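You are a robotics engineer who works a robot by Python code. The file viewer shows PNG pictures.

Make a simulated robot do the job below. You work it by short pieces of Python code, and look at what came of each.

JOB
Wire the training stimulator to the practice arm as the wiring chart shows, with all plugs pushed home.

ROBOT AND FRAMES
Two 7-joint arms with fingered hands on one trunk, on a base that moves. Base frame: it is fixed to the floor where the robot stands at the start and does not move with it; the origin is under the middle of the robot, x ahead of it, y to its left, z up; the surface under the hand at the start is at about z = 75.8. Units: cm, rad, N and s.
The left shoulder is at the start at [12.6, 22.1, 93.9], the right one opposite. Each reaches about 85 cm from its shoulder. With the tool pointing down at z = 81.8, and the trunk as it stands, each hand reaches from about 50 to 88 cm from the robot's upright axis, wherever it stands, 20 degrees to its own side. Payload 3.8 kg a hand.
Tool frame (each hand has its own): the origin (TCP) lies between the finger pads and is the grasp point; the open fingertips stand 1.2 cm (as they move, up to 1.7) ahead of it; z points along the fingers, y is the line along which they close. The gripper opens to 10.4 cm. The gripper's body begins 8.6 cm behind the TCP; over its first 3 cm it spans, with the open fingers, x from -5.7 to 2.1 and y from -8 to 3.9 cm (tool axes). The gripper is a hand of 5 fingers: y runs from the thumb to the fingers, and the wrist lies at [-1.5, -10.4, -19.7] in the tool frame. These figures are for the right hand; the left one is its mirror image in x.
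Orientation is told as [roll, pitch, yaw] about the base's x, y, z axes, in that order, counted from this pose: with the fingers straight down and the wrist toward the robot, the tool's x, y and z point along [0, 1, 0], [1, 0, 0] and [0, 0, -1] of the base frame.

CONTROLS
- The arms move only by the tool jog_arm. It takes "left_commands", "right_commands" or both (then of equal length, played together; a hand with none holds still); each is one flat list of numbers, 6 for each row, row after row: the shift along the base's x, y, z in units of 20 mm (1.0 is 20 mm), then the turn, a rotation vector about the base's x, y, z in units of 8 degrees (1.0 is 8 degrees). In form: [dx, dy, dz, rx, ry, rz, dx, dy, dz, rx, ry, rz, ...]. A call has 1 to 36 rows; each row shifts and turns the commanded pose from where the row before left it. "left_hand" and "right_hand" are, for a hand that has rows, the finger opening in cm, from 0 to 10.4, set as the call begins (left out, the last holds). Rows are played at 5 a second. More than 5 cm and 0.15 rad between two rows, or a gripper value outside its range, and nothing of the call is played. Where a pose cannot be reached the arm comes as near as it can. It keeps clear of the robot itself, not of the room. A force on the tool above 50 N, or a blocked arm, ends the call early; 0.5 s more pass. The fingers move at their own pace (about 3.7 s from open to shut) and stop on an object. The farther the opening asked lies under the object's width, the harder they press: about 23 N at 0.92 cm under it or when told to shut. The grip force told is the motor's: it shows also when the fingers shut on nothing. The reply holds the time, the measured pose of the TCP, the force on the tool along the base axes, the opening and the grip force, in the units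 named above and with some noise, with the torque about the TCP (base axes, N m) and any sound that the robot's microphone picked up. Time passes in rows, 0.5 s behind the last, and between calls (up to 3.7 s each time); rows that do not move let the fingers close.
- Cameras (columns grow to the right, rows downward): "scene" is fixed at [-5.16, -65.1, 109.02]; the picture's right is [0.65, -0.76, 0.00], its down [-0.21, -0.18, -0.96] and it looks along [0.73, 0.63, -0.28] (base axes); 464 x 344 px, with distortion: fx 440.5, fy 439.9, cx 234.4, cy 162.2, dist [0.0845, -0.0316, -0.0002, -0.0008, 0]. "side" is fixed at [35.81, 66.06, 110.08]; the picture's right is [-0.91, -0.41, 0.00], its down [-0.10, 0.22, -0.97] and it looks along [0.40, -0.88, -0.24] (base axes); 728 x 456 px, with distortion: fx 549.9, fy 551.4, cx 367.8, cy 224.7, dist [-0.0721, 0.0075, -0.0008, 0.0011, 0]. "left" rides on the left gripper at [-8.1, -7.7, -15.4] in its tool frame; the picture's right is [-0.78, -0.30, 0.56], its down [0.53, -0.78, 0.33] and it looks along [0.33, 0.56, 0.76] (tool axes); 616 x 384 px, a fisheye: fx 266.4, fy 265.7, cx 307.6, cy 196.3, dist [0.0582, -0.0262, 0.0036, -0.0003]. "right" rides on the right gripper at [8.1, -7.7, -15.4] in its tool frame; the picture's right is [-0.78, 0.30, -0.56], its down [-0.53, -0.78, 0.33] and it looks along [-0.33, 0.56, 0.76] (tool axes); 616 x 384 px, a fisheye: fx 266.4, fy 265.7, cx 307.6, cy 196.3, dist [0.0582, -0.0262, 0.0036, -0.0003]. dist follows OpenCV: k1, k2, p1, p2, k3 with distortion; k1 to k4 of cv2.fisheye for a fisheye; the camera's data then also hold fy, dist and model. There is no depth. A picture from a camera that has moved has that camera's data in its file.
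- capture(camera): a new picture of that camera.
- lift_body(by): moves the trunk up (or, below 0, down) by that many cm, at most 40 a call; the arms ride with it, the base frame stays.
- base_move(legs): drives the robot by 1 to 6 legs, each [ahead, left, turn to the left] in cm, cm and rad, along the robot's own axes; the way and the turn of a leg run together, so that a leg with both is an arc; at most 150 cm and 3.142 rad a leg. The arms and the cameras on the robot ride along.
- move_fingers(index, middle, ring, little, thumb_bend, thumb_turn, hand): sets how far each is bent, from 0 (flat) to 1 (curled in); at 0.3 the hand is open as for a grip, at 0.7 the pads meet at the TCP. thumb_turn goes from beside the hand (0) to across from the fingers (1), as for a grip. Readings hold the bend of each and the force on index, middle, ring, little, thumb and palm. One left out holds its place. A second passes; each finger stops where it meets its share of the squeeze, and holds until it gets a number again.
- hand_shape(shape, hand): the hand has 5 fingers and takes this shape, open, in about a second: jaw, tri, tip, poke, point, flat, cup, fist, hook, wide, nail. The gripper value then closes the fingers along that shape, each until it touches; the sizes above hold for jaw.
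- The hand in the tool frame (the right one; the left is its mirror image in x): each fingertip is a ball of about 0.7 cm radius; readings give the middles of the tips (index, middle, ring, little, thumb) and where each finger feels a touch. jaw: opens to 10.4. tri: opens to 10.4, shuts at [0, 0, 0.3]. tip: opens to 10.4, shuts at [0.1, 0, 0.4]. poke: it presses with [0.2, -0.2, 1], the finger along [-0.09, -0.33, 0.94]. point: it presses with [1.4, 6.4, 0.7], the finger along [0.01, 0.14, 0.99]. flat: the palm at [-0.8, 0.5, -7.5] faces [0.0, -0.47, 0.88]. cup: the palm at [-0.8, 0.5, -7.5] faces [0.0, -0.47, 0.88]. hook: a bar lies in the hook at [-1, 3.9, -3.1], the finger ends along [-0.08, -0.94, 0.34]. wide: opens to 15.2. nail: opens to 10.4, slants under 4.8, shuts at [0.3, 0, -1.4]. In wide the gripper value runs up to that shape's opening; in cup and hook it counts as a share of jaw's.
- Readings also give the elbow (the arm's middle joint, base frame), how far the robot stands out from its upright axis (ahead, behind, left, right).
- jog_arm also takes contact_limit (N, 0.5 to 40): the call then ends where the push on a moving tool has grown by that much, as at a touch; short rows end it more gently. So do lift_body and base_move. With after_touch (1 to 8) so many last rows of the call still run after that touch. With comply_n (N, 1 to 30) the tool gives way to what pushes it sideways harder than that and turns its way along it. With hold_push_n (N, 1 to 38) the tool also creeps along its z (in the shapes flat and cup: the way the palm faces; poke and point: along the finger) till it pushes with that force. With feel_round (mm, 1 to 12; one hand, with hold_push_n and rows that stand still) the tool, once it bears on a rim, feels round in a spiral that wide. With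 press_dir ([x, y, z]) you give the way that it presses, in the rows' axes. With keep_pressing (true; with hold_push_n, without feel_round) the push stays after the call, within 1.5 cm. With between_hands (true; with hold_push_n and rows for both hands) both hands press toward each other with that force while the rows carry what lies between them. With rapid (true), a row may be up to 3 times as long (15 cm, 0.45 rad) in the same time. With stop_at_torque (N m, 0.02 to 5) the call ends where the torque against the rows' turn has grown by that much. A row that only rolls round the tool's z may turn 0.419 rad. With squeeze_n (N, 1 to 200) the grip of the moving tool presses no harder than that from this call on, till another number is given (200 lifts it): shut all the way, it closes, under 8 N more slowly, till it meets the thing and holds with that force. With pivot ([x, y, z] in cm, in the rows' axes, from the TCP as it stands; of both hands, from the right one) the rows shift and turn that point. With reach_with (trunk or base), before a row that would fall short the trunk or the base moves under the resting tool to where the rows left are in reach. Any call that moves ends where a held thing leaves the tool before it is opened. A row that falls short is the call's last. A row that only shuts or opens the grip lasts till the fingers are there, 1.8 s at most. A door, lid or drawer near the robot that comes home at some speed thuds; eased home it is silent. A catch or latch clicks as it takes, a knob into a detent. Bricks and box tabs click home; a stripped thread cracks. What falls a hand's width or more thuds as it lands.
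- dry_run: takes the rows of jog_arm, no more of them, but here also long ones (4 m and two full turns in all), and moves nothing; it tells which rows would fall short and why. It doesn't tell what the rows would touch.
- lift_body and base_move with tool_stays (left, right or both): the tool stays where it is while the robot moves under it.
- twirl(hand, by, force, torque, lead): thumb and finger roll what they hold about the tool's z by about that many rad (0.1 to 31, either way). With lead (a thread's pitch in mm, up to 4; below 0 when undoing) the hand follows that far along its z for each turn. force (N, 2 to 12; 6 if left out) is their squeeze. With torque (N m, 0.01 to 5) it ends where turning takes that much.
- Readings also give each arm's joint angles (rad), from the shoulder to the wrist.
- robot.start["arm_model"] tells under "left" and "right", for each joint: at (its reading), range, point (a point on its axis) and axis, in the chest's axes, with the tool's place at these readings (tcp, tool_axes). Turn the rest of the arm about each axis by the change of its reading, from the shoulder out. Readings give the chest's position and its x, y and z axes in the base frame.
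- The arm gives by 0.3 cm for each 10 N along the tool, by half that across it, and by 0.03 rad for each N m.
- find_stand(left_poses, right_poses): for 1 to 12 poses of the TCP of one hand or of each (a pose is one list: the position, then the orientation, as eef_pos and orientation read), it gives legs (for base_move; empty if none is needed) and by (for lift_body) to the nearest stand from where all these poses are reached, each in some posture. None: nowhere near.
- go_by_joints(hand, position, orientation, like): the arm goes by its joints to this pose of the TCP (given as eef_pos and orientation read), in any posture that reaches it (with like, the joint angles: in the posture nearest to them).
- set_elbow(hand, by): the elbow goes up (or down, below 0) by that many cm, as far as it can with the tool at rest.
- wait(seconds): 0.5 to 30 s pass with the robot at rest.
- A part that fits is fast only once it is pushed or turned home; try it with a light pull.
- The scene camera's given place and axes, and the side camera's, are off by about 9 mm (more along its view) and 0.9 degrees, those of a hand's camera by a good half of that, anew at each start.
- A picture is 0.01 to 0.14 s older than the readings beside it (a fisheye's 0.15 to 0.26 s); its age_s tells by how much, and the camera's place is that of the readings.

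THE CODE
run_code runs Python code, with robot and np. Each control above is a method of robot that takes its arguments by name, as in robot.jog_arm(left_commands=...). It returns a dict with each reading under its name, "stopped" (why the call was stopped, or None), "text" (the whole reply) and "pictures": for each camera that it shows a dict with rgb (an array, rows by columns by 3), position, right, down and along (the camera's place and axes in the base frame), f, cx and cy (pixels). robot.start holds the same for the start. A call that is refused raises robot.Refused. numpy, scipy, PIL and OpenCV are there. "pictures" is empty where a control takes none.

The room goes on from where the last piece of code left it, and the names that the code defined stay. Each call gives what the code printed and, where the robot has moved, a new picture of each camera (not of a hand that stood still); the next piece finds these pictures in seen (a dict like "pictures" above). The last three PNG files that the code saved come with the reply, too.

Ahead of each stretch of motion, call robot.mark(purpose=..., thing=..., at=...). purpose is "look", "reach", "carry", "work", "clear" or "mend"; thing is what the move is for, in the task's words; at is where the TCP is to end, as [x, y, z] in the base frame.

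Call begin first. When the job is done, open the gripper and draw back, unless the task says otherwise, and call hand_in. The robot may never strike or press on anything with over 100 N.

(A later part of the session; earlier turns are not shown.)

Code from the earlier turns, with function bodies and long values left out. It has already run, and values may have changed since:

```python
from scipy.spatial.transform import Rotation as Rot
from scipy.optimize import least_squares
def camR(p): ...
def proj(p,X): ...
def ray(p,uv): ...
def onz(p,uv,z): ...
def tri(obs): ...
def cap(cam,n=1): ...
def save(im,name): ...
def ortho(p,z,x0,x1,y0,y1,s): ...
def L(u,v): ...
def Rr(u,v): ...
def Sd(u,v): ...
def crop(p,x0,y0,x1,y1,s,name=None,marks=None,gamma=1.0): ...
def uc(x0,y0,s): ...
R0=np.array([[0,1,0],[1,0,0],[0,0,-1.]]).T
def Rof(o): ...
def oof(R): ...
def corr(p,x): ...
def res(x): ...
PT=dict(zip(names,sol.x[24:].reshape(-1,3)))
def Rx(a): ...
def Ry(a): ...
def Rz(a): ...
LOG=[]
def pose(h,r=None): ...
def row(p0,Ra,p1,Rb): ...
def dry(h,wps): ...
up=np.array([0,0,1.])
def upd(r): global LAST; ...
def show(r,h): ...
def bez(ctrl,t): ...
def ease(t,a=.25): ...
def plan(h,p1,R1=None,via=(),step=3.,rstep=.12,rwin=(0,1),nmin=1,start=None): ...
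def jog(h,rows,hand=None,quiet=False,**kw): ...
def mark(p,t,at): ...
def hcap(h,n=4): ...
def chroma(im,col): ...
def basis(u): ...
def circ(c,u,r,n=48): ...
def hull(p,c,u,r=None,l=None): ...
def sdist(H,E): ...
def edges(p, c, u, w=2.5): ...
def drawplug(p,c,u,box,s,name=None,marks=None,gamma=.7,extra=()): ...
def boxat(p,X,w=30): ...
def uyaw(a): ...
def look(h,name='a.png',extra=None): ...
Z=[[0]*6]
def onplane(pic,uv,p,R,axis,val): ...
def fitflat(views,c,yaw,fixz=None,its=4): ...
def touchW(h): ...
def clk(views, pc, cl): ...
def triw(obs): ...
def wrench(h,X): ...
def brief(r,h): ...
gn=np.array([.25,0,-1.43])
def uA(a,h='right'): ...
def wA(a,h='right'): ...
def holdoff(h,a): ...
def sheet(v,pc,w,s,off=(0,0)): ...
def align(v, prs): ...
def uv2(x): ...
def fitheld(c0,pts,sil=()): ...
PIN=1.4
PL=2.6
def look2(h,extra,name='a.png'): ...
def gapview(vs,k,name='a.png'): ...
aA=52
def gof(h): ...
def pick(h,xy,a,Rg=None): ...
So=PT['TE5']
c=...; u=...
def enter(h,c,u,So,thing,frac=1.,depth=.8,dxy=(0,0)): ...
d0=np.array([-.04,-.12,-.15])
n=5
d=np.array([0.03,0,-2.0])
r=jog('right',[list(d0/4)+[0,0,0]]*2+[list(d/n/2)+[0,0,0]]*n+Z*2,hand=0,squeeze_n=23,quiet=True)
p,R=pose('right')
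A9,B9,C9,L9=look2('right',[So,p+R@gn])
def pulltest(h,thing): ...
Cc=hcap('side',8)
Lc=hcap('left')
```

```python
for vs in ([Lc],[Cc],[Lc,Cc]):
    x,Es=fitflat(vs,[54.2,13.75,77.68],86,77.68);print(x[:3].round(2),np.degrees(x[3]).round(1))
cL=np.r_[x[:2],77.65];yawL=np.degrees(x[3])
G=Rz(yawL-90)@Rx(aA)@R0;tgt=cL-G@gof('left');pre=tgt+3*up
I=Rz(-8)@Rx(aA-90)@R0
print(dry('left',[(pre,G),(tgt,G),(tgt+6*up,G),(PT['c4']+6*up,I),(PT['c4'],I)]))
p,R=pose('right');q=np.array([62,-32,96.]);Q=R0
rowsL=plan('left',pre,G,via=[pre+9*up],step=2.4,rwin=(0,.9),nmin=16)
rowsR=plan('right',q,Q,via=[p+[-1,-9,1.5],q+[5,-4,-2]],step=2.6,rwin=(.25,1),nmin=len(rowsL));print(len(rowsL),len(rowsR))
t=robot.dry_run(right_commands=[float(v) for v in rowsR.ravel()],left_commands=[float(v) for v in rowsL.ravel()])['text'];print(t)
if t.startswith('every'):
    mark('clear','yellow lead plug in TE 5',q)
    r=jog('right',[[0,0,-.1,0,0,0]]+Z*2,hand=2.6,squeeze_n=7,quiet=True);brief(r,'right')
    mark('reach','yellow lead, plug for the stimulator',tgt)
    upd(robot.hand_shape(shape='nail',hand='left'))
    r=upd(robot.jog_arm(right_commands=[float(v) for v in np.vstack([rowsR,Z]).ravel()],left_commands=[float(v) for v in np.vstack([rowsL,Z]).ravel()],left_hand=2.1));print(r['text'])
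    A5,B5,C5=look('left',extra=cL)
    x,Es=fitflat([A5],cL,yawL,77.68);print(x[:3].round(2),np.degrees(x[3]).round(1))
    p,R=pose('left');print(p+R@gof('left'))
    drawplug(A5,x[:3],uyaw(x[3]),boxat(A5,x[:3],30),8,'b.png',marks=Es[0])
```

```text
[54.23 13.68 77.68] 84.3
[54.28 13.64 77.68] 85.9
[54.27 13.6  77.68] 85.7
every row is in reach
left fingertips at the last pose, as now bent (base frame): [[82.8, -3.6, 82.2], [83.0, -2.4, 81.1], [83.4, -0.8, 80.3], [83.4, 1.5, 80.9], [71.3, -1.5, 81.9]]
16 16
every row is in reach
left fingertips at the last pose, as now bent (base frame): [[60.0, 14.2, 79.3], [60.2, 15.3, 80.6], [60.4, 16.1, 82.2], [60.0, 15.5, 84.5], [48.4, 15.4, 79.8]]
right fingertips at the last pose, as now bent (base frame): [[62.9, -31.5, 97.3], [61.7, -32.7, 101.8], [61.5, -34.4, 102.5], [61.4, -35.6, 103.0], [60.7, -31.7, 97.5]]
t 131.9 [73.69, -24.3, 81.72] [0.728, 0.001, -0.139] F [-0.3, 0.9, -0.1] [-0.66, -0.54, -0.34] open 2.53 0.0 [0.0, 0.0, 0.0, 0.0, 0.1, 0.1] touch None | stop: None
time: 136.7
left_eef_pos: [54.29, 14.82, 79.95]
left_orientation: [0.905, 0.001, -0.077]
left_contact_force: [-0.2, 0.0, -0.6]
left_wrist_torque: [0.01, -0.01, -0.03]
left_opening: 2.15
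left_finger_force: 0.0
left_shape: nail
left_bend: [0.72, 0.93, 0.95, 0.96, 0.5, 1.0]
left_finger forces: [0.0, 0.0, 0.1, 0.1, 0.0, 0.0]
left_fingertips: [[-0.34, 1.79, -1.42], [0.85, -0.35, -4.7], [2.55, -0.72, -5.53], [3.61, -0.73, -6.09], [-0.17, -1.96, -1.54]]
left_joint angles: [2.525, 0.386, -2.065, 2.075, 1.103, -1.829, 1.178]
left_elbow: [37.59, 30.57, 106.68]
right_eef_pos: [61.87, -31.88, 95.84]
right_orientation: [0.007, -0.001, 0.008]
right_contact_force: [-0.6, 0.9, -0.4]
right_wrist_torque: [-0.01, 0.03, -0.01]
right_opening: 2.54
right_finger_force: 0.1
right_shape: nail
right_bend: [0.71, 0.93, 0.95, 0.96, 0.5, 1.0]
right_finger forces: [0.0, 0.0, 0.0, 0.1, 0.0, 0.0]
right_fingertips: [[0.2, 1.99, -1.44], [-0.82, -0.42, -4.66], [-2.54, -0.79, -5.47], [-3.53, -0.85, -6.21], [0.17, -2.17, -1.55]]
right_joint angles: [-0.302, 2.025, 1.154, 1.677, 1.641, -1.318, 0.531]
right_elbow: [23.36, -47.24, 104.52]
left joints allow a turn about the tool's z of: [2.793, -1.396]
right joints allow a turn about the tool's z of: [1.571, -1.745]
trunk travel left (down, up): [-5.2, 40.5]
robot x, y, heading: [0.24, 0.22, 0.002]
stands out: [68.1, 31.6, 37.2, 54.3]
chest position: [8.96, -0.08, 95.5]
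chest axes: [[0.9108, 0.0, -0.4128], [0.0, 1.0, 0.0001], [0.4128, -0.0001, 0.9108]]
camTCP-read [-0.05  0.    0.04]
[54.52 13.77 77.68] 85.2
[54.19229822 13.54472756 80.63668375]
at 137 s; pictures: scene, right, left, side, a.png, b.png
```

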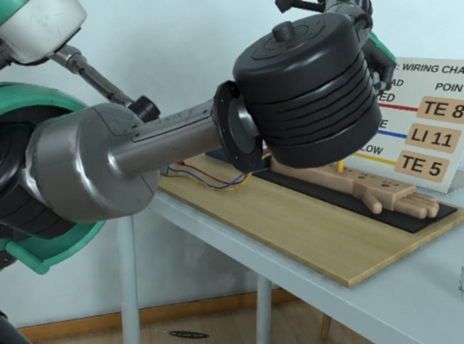

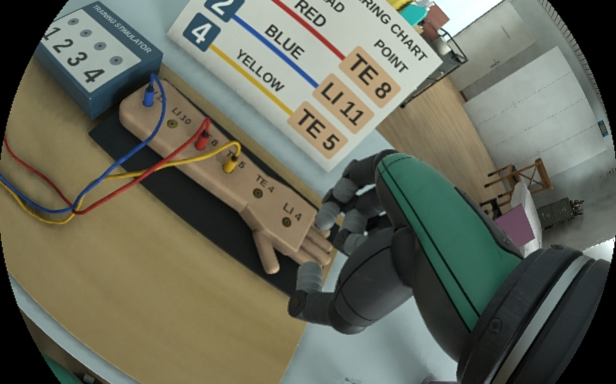

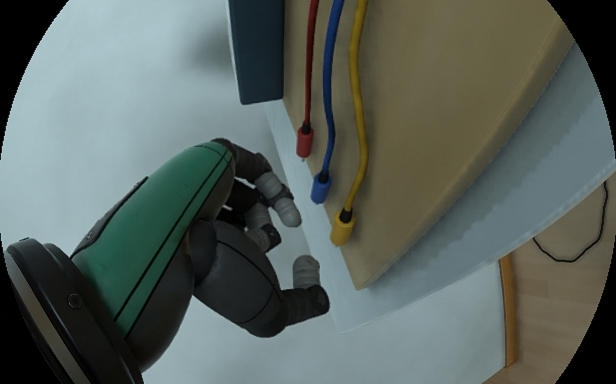

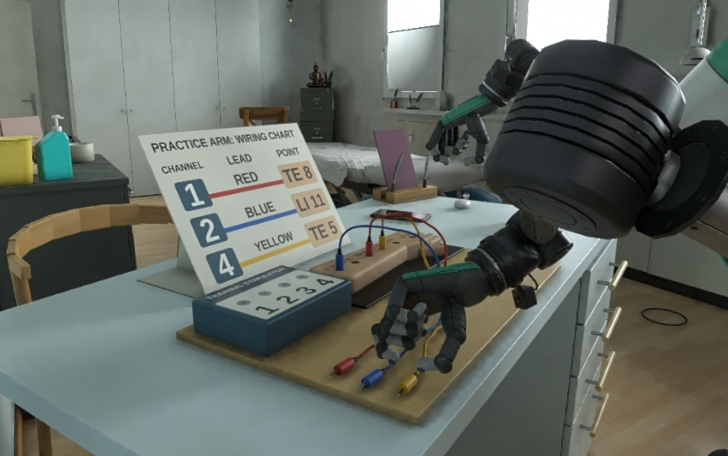

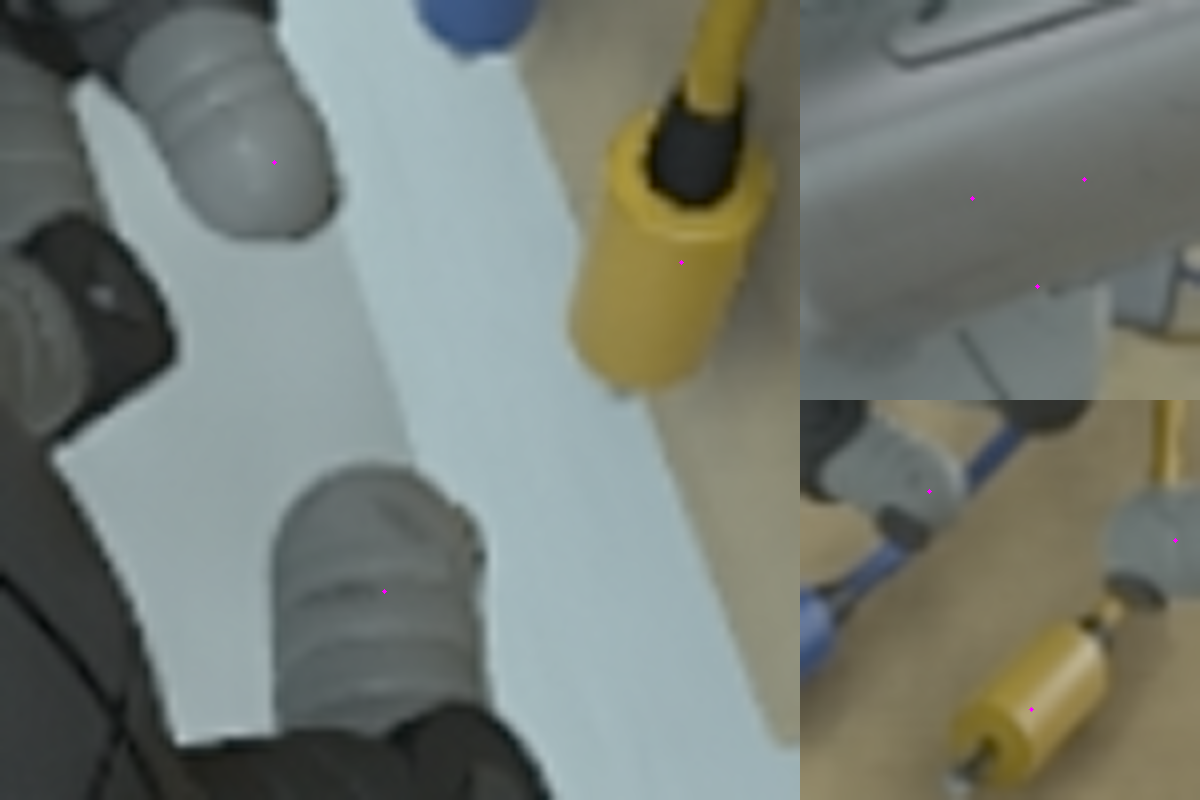

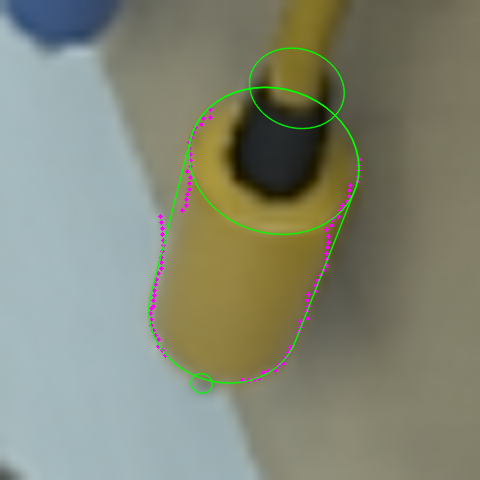

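```python
h='left';ut=uA(aA,h);ct=gof(h)+.6*ut+.2*wA(aA,h);tipt=ct+ut*(PL/2+PIN)
I=Rz(-8)@Rx(aA-90)@R0;So=PT['c4'];print(I@ut)
hov=So+[0,0,1.0]-I@tipt
if pick(h,[54.25,13.1],aA):
    A6,B6,C6=look(h,'c.png')
    mark('carry','yellow lead plug to channel 4',hov-2.3*up)
    p,R=pose(h)
    r=jog(h,plan(h,p+3.5*up,step=1.0),quiet=True);brief(r,h);off=holdoff(h,aA);print(off)
    if abs(off)<.32:
        p,R=pose(h)
        rows=plan(h,hov,I,via=[p+[2,0,9],hov+[-2,9,5]],step=2.4,rstep=.12,rwin=(0,.75));print(len(rows))
        t=robot.dry_run(left_commands=[float(v) for v in rows.ravel()])['text'];print(t)
        if t.startswith('every'):
            r=jog(h,np.vstack([rows,Z]));touchW(h);print(holdoff(h,aA))
p,R=pose(h)
A8,B8,C8,L8=look2(h,[So,p+R@tipt,p+R@gof(h)])
```

```text
[-2.48791403e-17 -1.05381977e-16 -1.00000000e+00]
t 138.0 [54.36, 14.34, 77.24] [0.905, 0.001, -0.077] F [0.2, -1.2, 0.2] None open 2.15 0.0 [0.0, 0.0, 0.1, 0.0, 0.0, 0.0] touch None | stop: None
tipsW [[56.04, 12.88, 77.85], [52.31, 13.18, 78.06]] touchW None
t 139.5 [54.24, 14.41, 77.08] [0.903, -0.001, -0.077] F [0.3, -0.2, 4.9] [0.06, -0.22, 3.26] open 1.78 0.0 [2.7, 0.0, 0.1, 0.1, 2.1, 0.0] touch [[-0.63, 1.07, -0.71], None, None, None, [-0.79, -1.12, -0.87]] | stop: None
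tipsW [[55.57, 13.02, 77.75], [52.45, 13.24, 77.89]] touchW [[55.23, 13.38, 77.03], None, None, None, [53.03, 13.33, 77.0]]
t 141.2 [54.33, 14.34, 77.17] [0.903, -0.001, -0.077] F [0.4, 0.2, 2.5] [0.57, 0.09, 3.17] open 0.75 7.1 [9.0, 0.0, 0.0, 0.1, 5.9, 0.0] touch [[-0.44, 0.42, -1.02], None, None, None, [-0.16, -0.69, -1.18]] | stop: None
tipsW [[55.22, 13.04, 77.72], [52.95, 13.04, 77.93]] touchW [[54.67, 13.24, 77.46], None, None, None, [53.56, 13.37, 77.77]]
camTCP-read [-0.11 -0.08  0.01]
t 143.0 [54.33, 14.36, 80.67] [0.905, 0.001, -0.077] F [-0.4, -0.7, -0.6] None open 0.75 2.7 [2.8, 0.0, 0.0, 0.0, 2.8, 0.0] touch [[-0.42, 0.47, -1.43], None, None, None, [-0.27, -0.78, -1.43]] | stop: None
0.07486102159263858
28
every row is in reach
left fingertips at the last pose, as now bent (base frame): [[78.2, -2.2, 86.2], [77.4, 1.4, 88.8], [77.3, 3.2, 88.4], [77.4, 4.5, 88.2], [75.9, -1.7, 86.4]]
time: 149.5
left_eef_pos: [77.07, -2.59, 85.07]
left_orientation: [-0.658, 0.0, -0.141]
left_contact_force: [-0.1, -0.1, -0.2]
left_wrist_torque: [0.02, -0.04, 0.01]
left_opening: 0.8
left_finger_force: 3.1
left_shape: nail
left_bend: [0.74, 0.97, 0.99, 1.0, 0.5, 1.0]
left_finger forces: [3.6, 0.0, 0.1, 0.0, 3.6, 0.0]
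left_fingertips: [[-0.28, 1.04, -1.41], [0.75, -0.28, -5.38], [2.44, -0.65, -6.09], [3.59, -0.69, -6.76], [-0.21, -1.26, -1.48]]
left_touch: [[-0.32, 0.45, -1.3], -, -, -, [-0.23, -0.75, -1.54]]
left_joint angles: [2.065, 0.356, -1.491, 1.007, 1.747, -0.82, 0.679]
left_elbow: [40.81, 29.53, 95.86]
left joints allow a turn about the tool's z of: [0.873, -0.873]
stopped: None
tipsW [[78.19, -2.1, 86.36], [75.93, -1.68, 86.37]] touchW [[77.59, -2.12, 86.29], None, None, None, [76.43, -1.73, 86.43]]
0.025856883593424654
at 150 s; pictures: scene, left, side, c.png, a.png, b.png
```

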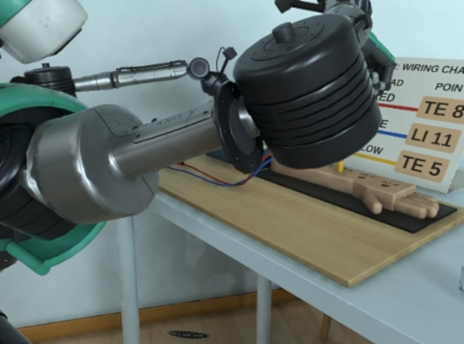

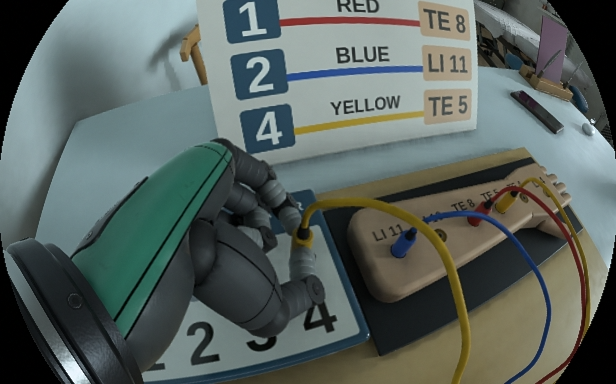

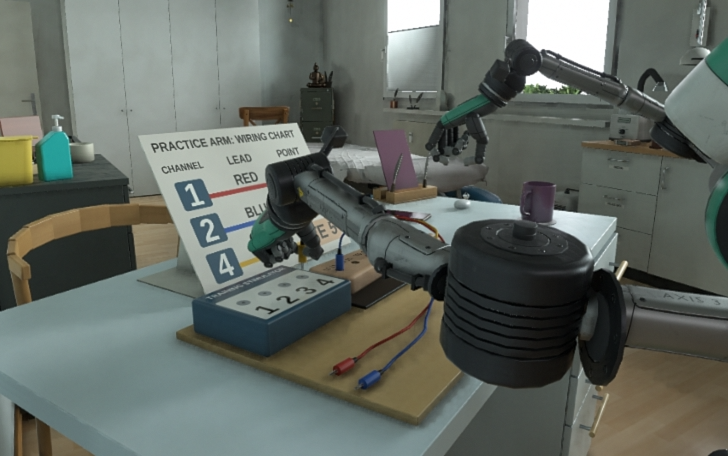

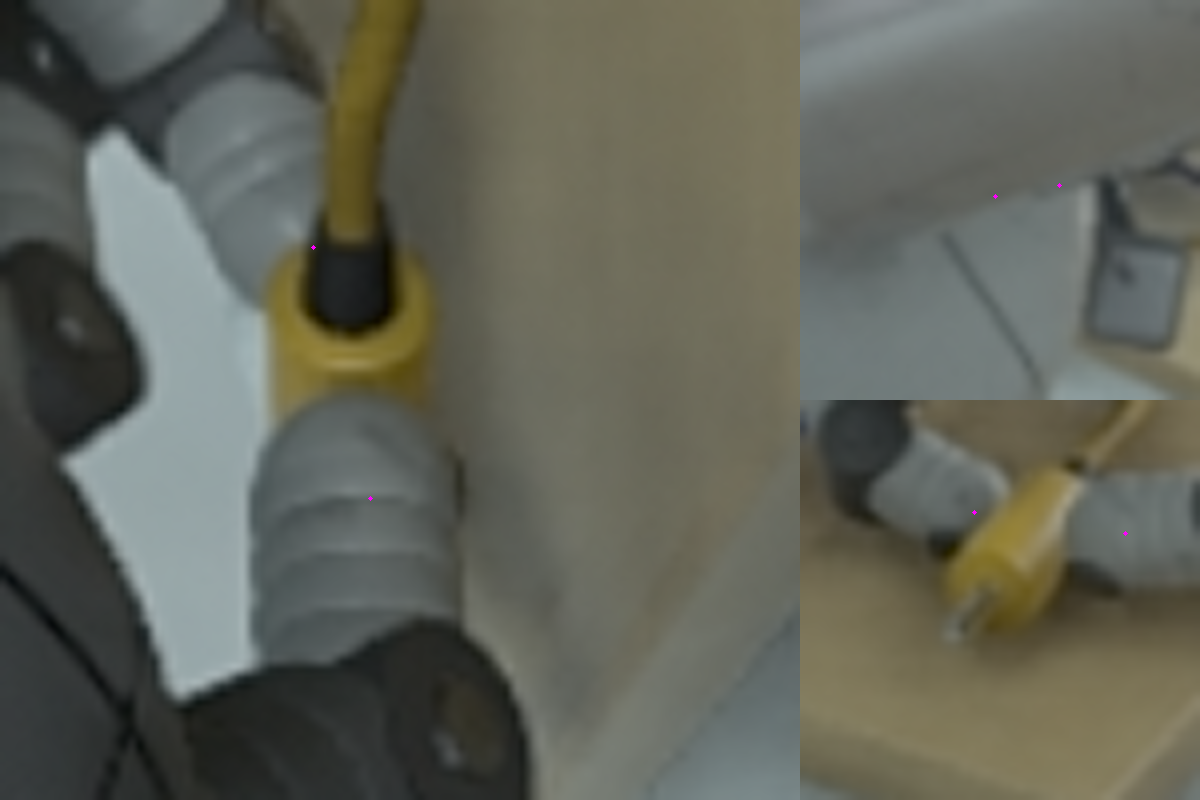

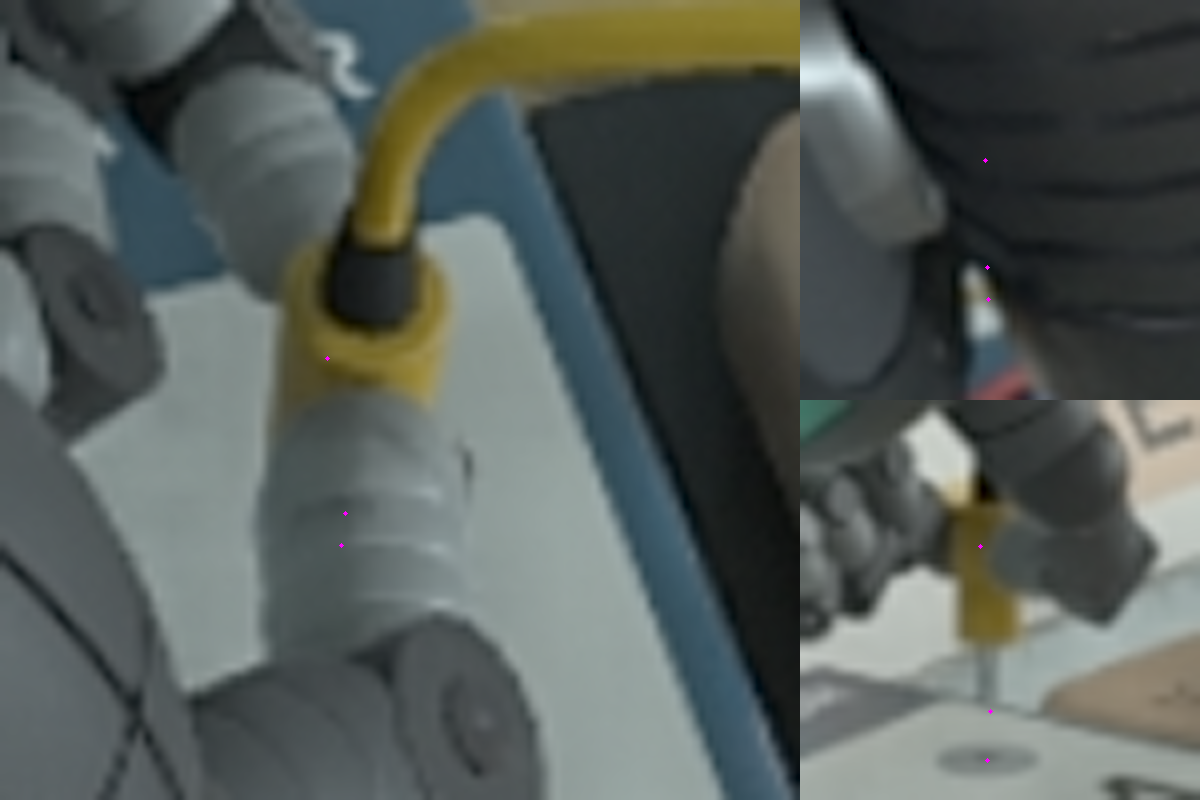

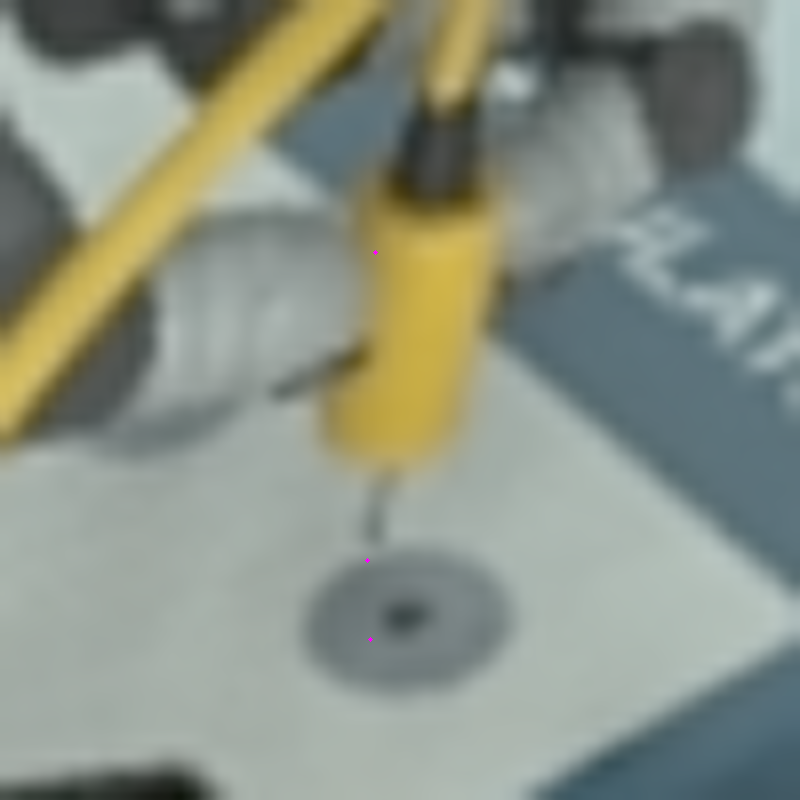

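```python
p,R=pose(h);fa=sheet(A8,p,50,8);fc=sheet(C8,p,25,8,(800,400));fl=sheet(L8,p,25,16)
Ca=align(C8,[(So,fc(987,761))]);La=align(L8,[(So,fl(407,620))])
c,u=fitheld(p+R@ct,[(Ca,PL/2,fc(987,637),.3),(Ca,PL/2+PIN,fc(987,709),.4),(Ca,-PL/2,fc(985,498),.5),(La,PL/2,fl(392,425),.4),(La,-PL/2,fl(432,200),.4),(La,PL/2+PIN,fl(370,543),.4),(La,-PL/2-.9,fl(448,112),.4)])
print(So,(c-p)@R,u@R)
save(np.hstack([drawplug(v,c,u,boxat(v,c,w),240//w,marks=proj(v,So)) for v,w in((A8,30),(Ca,20),(La,20))]),'c.png')
if np.linalg.norm((c+u*2.7-So)[:2])<.8 and u[2]<-.98:
    enter(h,c,u,So,'yellow lead plug into channel 4',frac=.8)
    p,R=pose(h)
    A9,B9,C9,L9=look2(h,[So,p+R@gof(h)])
```

```text
align [-0.   -0.01  0.02]
align [-0.3   0.16 -0.11]
c [77.   -2.13 85.79] u [ 0.005  0.098 -0.995] tip [77.02 -1.87 83.11] res [ 1.7  1.8  0.5  1.5  2.6  1.9  0.4 -1.2  0.4 -1.8  1.  -1.7  0.5 -1.1
  0.   0.7]
[77.22118595 -2.1085081  82.05664559] [-0.09225992 -0.13054495 -0.8416184 ] [ 0.68551541 -0.00916294  0.72800046]
pin meets face at TCP z 84.07
t 153.0 [77.41, -2.51, 83.59] [-0.738, -0.005, -0.142] F [1.2, 1.6, 1.5] None open 0.71 4.6 [5.1, 0.0, 0.1, 0.0, 4.5, 0.0] touch [[-0.23, 0.53, -1.03], None, None, None, [-0.2, -0.78, -1.52]] | stop: stopped in row 9 (left hand): the force on the tool changed by as much as was asked; the commanded pose now lies on the row's line, as far along as the tool got
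tipsW [[78.44, -2.05, 84.82], [76.2, -1.52, 84.92]] touchW [[78.0, -2.07, 84.51], None, None, None, [76.76, -1.53, 84.85]]
at 153 s; pictures: scene, left, side, c.png, a.png, b.png
```

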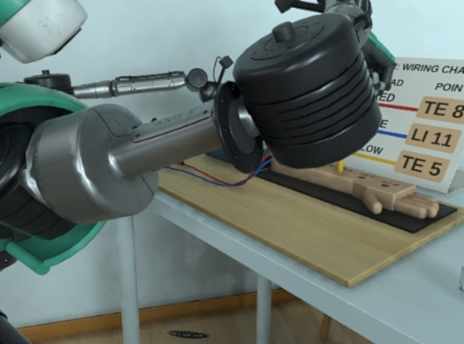

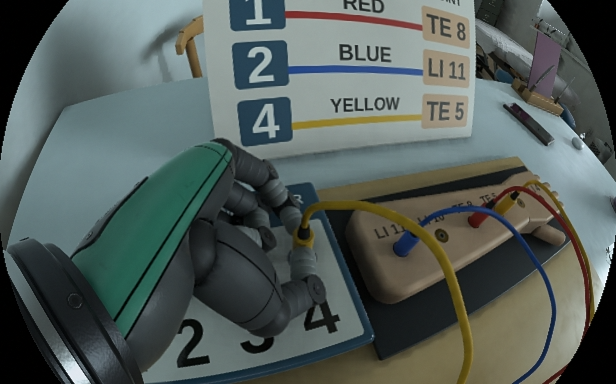

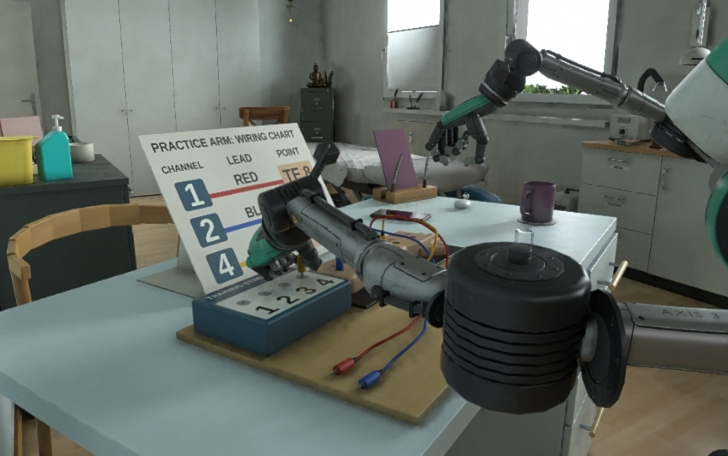

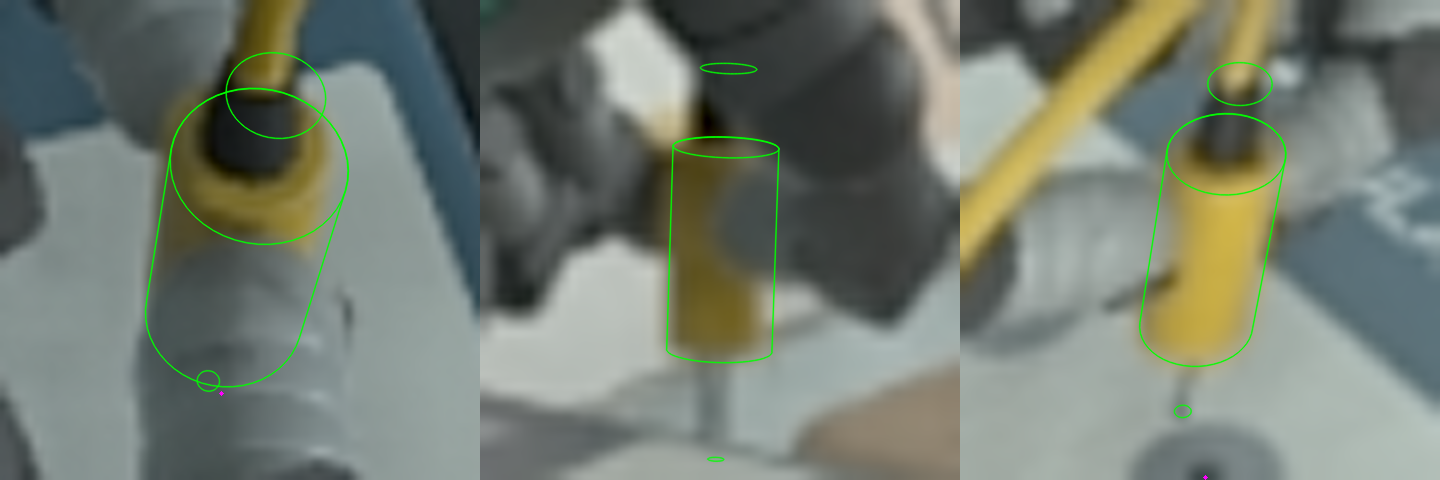

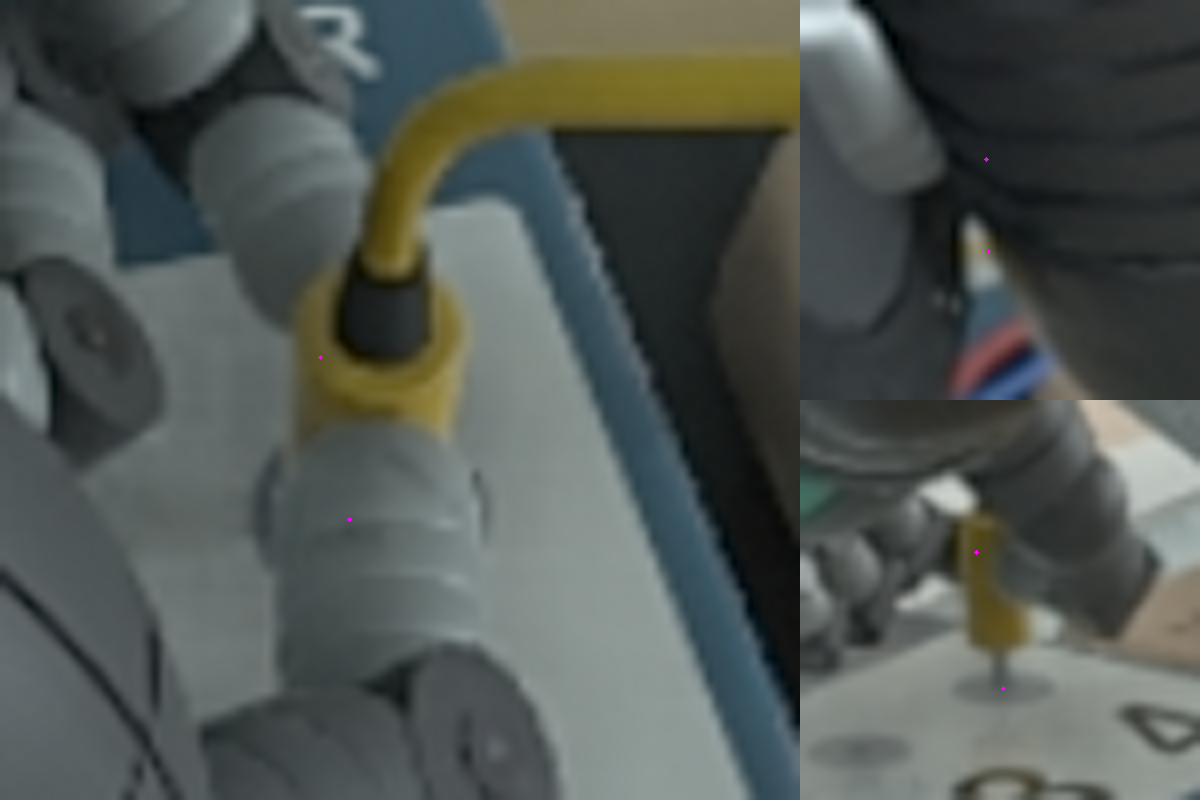

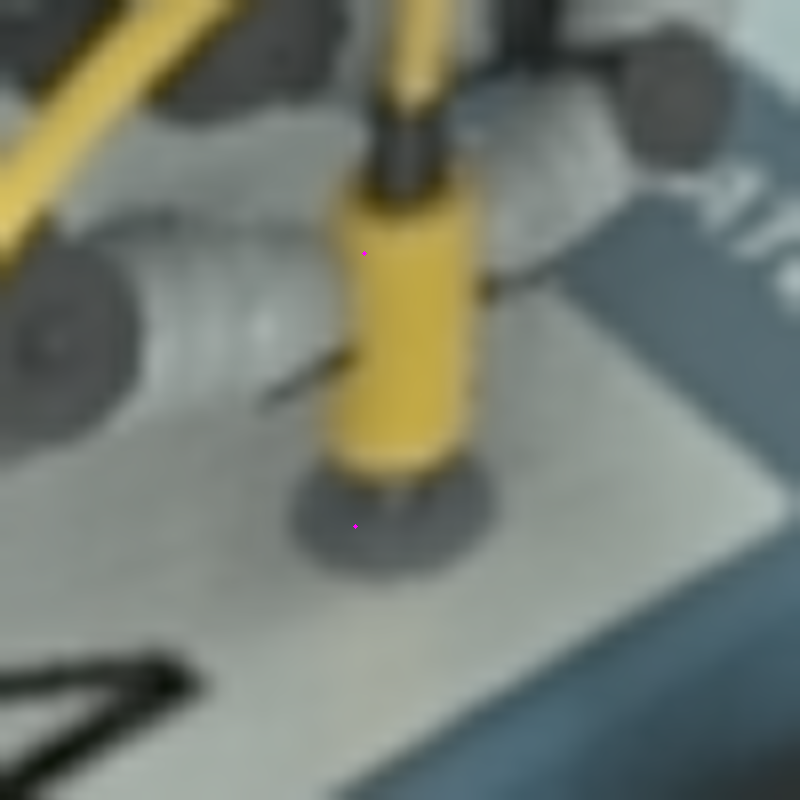

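```python
def lean(So,obs):
    # plug axis through the socket mouth: fit gap and lean from clicked axis points
    def rs(x):
        u=uv2(np.r_[0,0,0,x[1:]]);return np.concatenate([(proj(v,So-u*(x[0]+s))[0]-q)/sg for v,s,q,sg in obs])
    s=least_squares(rs,[.8,0,0]);u=uv2(np.r_[0,0,0,s.x[1:]]);print('gap',s.x[0].round(2),'top leans to',(-u[:2]).round(3),'res',s.fun.round(1));return s.x[0],u
p,R=pose(h);fa=sheet(A9,p,50,8);fc=sheet(C9,p,25,8,(800,400));fl=sheet(L9,p,25,16)
Ca=align(C9,[(So,fc(1003,689))]);La=align(L9,[(So,fl(393,508))])
gap,u=lean(So,[(Ca,0,fc(999,643),.3),(Ca,PL,fc(989,510),.5),(La,0,fl(398,430),.4),(La,PL,fl(407,203),.4),(La,PL+.9,fl(412,115),.4)])
print(proj(La,So+3*up)-proj(La,So),proj(Ca,So+3*up)-proj(Ca,So))
c=So-u*(gap+PL/2)
save(np.hstack([drawplug(v,c,u,boxat(v,c,w),240//w,marks=proj(v,[So,So+3*up])) for v,w in((A9,30),(Ca,20),(La,20))]),'c.png')
```

```text
align [-0.   -0.01  0.02]
align [-0.3   0.17 -0.11]
gap 0.9 top leans to [0.005 0.027] res [ 0.8  0.6  1.6  1.  -0.4  0.2  0.2 -1.1  0.4 -0.8]
[[  1.13106759 -16.28304287]] [[ -0.448526   -18.86832508]]
at 153 s; pictures: c.png
```

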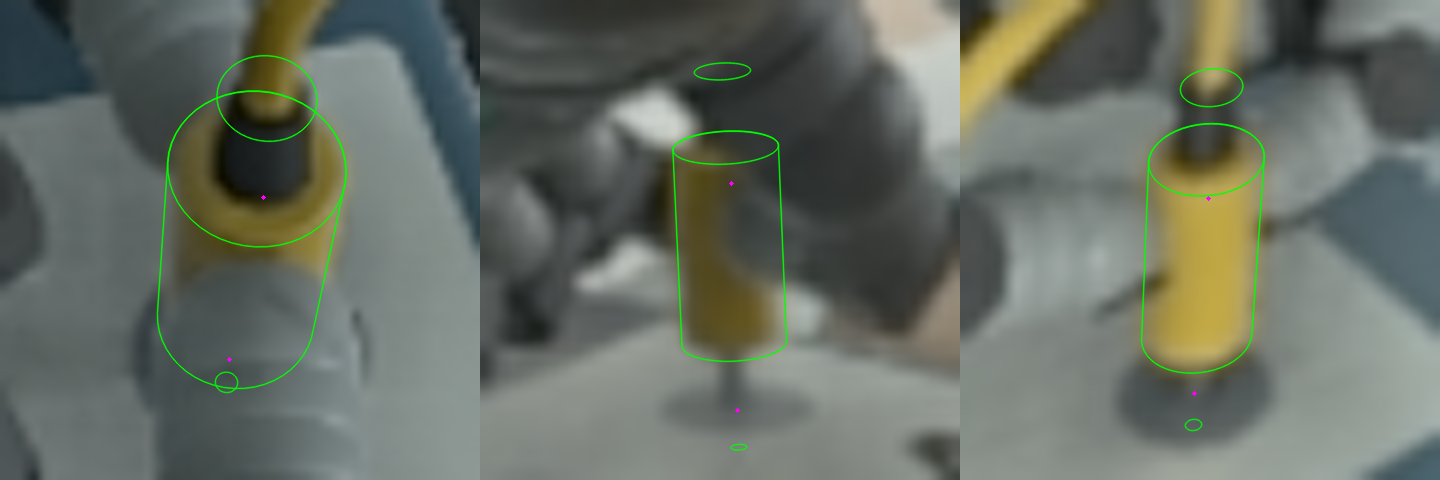

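```python
def home(h,So,d0,dz):
    n=5;d=np.array([0,0,-dz]);d0=np.array(d0)
    r=jog(h,[list(d0/4)+[0,0,0]]*2+[list(d/n/2)+[0,0,0]]*n+Z*2,hand=0,squeeze_n=23,quiet=True);brief(r,h);touchW(h);wrench(h,So)
    return 'snap' in r['text']
sn=home(h,So,[-.08,0,-.2],2.05)
vs=[hcap('side',8),hcap('right',8)]
if sn:
    ok=pulltest(h,'the yellow plug in channel 4');vs+=[hcap('side',8),hcap('right',8)]
p,R=pose(h)
A9,B9,C9,L9=look2(h,[So,p+R@gof(h)]);gapview(vs,'c4','b.png')
```

```text
t 154.9 [77.27, -2.63, 82.25] [-0.743, -0.019, -0.143] F [2.9, -1.8, 16.4] [3.0, -1.44, 16.11] open 0.72 23.0 [25.6, 0.1, 0.0, 1.0, 22.5, 0.1] touch [[0.01, 0.58, -0.88], None, None, [4.85, 0.99, -4.09], [-0.08, -0.75, -1.08]] | stop: None
  >> heard: snap
tipsW [[78.33, -2.15, 83.48], [76.15, -1.61, 83.61]] touchW [[77.92, -2.11, 82.9], None, None, [79.16, 3.5, 82.0], [76.61, -1.86, 83.09]]
F [ 3.   -1.44 16.11] M at socket [ 0.089 -0.052 -0.055]
t 156.8 [77.3, -2.72, 82.51] [-0.738, -0.005, -0.144] F [-0.5, -1.1, -2.8] [-0.79, -0.47, -1.9] open 0.64 10.4 [6.5, 0.0, 0.0, 0.1, 7.0, 0.0] touch [[-0.11, 0.46, -1.12], None, None, None, [-0.13, -0.63, -1.24]] | stop: None
at 157 s; pictures: scene, left, side, a.png, b.png
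```

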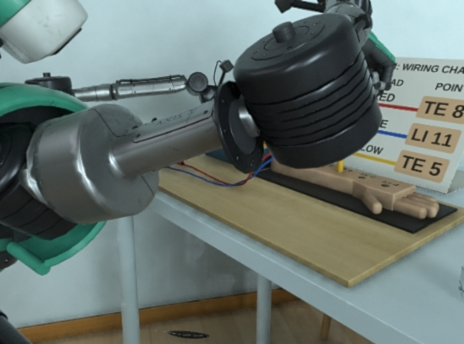

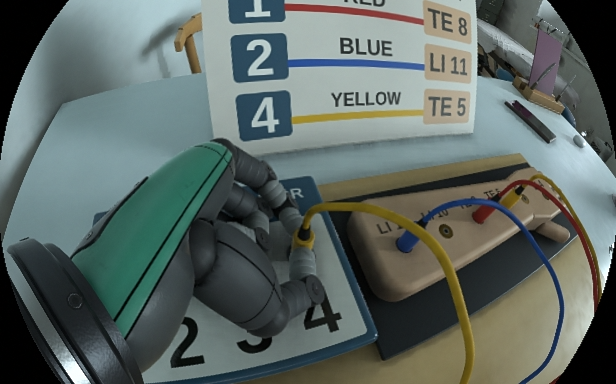

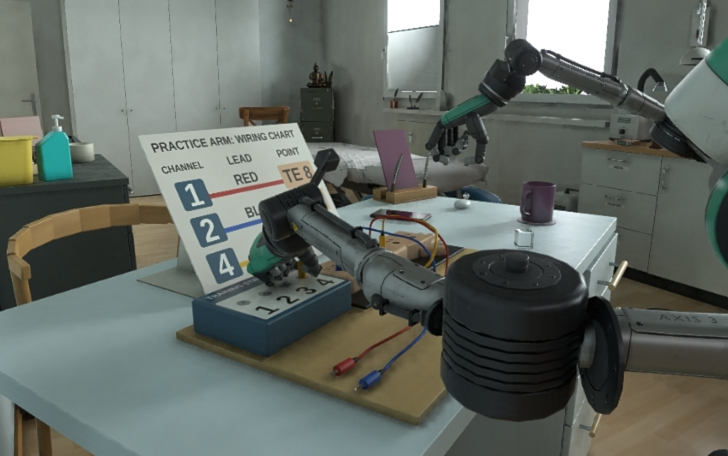

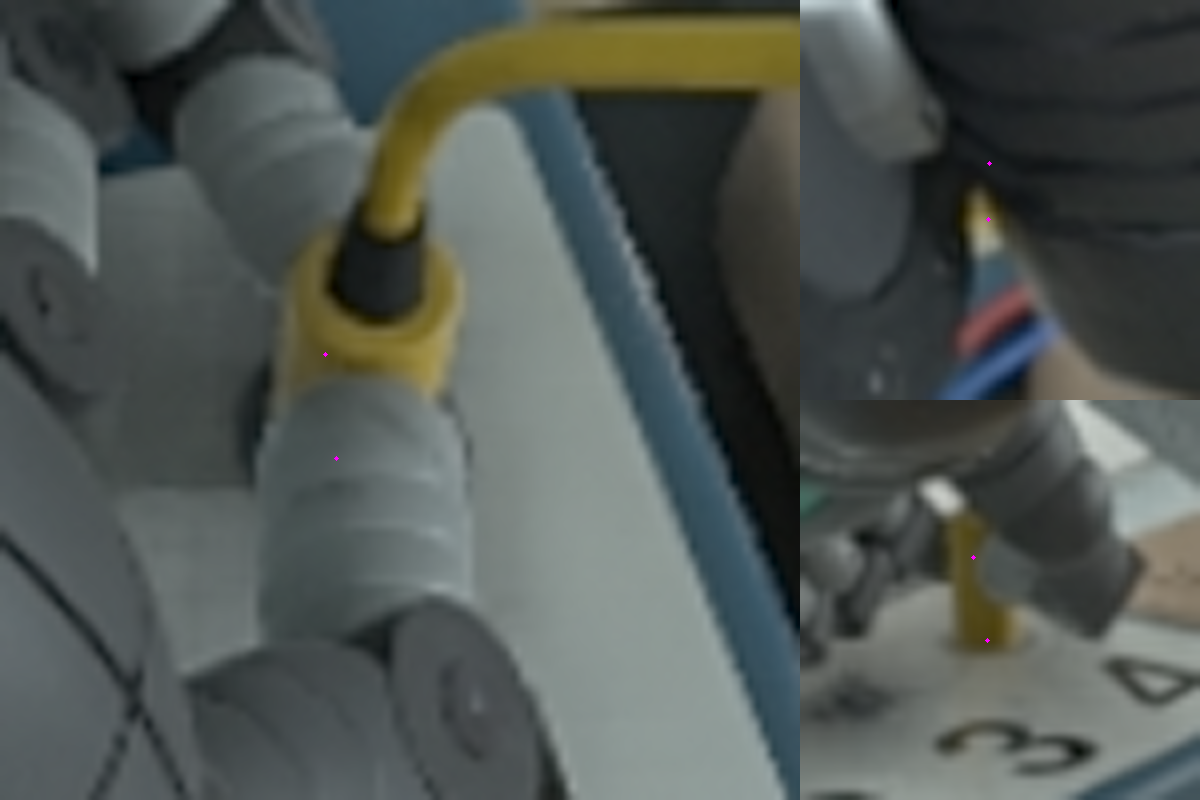

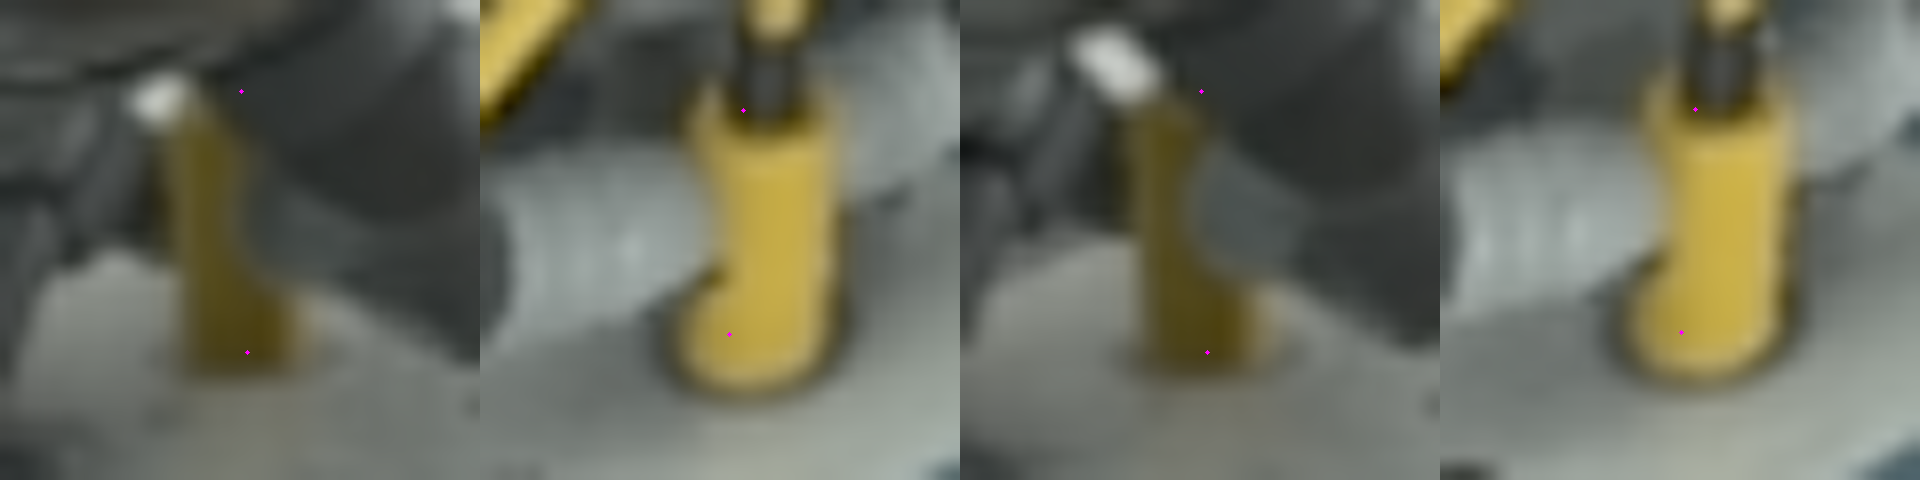

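```python
def nextplug(c0,yaw0,thingclear,thing):
    global A5,B5,C5,cL,yawL,G
    C=hcap('side');x,Es=fitflat([C],c0,yaw0,77.68);print('side',x[:3].round(2),np.degrees(x[3]).round(1))
    im0=drawplug(C,x[:3],uyaw(x[3]),boxat(C,x[:3],30),8,marks=Es[0])
    if np.linalg.norm(x[:2]-c0[:2])>1 or abs(np.degrees(x[3])-yaw0)>12: save(im0,'b.png');return
    cL=np.r_[x[:2],77.65];yawL=np.degrees(x[3])
    G=Rz(yawL-90)@Rx(aA)@R0;tgt=cL-.5*uyaw(x[3])-G@gof(h);pre=tgt+3*up
    p,R=pose(h)
    rows=plan(h,pre,G,via=[p+[1,9,2.5],p+[-3,15,11],pre+[2,2,9]],step=3.,rstep=.125,rwin=(.18,.93));print(len(rows))
    t=robot.dry_run(left_commands=[float(v) for v in rows.ravel()])['text'];print(t)
    if not t.startswith('every'): return
    mark('clear',thingclear,p+[1,8,4])
    r=jog(h,[[0,0,-.07,0,0,0]]+Z*2,hand=2.1,squeeze_n=7,quiet=True);brief(r,h)
    mark('reach',thing,tgt)
    r=jog(h,np.vstack([rows,Z]),quiet=True);brief(r,h)
    A5,B5,C5=look(h,extra=cL);ims=[]
    for v in (C5,A5):
        x,Es=fitflat([v],cL,yawL,77.68);print(x[:3].round(2),np.degrees(x[3]).round(1));ims.append(drawplug(v,x[:3],uyaw(x[3]),boxat(v,x[:3],30),8,marks=Es[0]))
    p,R=pose(h);print(p+R@gof(h));save(np.hstack(ims),'b.png')
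c0=onz(C9,(370,379),77.68);print(c0)
nextplug(c0,76,'yellow lead plug in channel 4','blue lead, plug for the stimulator')
gapview([C5,hcap('right')],'c4','c.png')
```

```text
[58.55165299 14.36178418 77.68      ]
side [58.54 14.4  77.68] 77.4
28
every row is in reach
left fingertips at the last pose, as now bent (base frame): [[59.5, 13.8, 80.6], [57.6, 11.2, 84.3], [57.6, 11.8, 86.0], [57.4, 12.2, 87.3], [57.2, 14.2, 80.8]]
t 157.9 [77.35, -2.62, 82.46] [-0.738, -0.005, -0.142] F [0.4, -1.0, -0.3] [0.03, 0.01, -0.12] open 2.07 0.0 [0.0, 0.0, 0.1, 0.1, 0.1, 0.1] touch None | stop: None
t 163.8 [58.84, 15.2, 80.03] [0.906, -0.001, -0.224] F [-0.3, -0.5, -0.2] None open 2.12 0.0 [0.1, 0.1, 0.0, 0.1, 0.0, 0.1] touch None | stop: None
camTCP-read [-0.17 -0.08 -0.1 ]
[58.55 14.4  77.68] 77.9
[58.52 14.32 77.68] 76.7
[58.55507111 13.95242782 80.7154044 ]
at 164 s; pictures: scene, left, side, a.png, b.png, c.png
```

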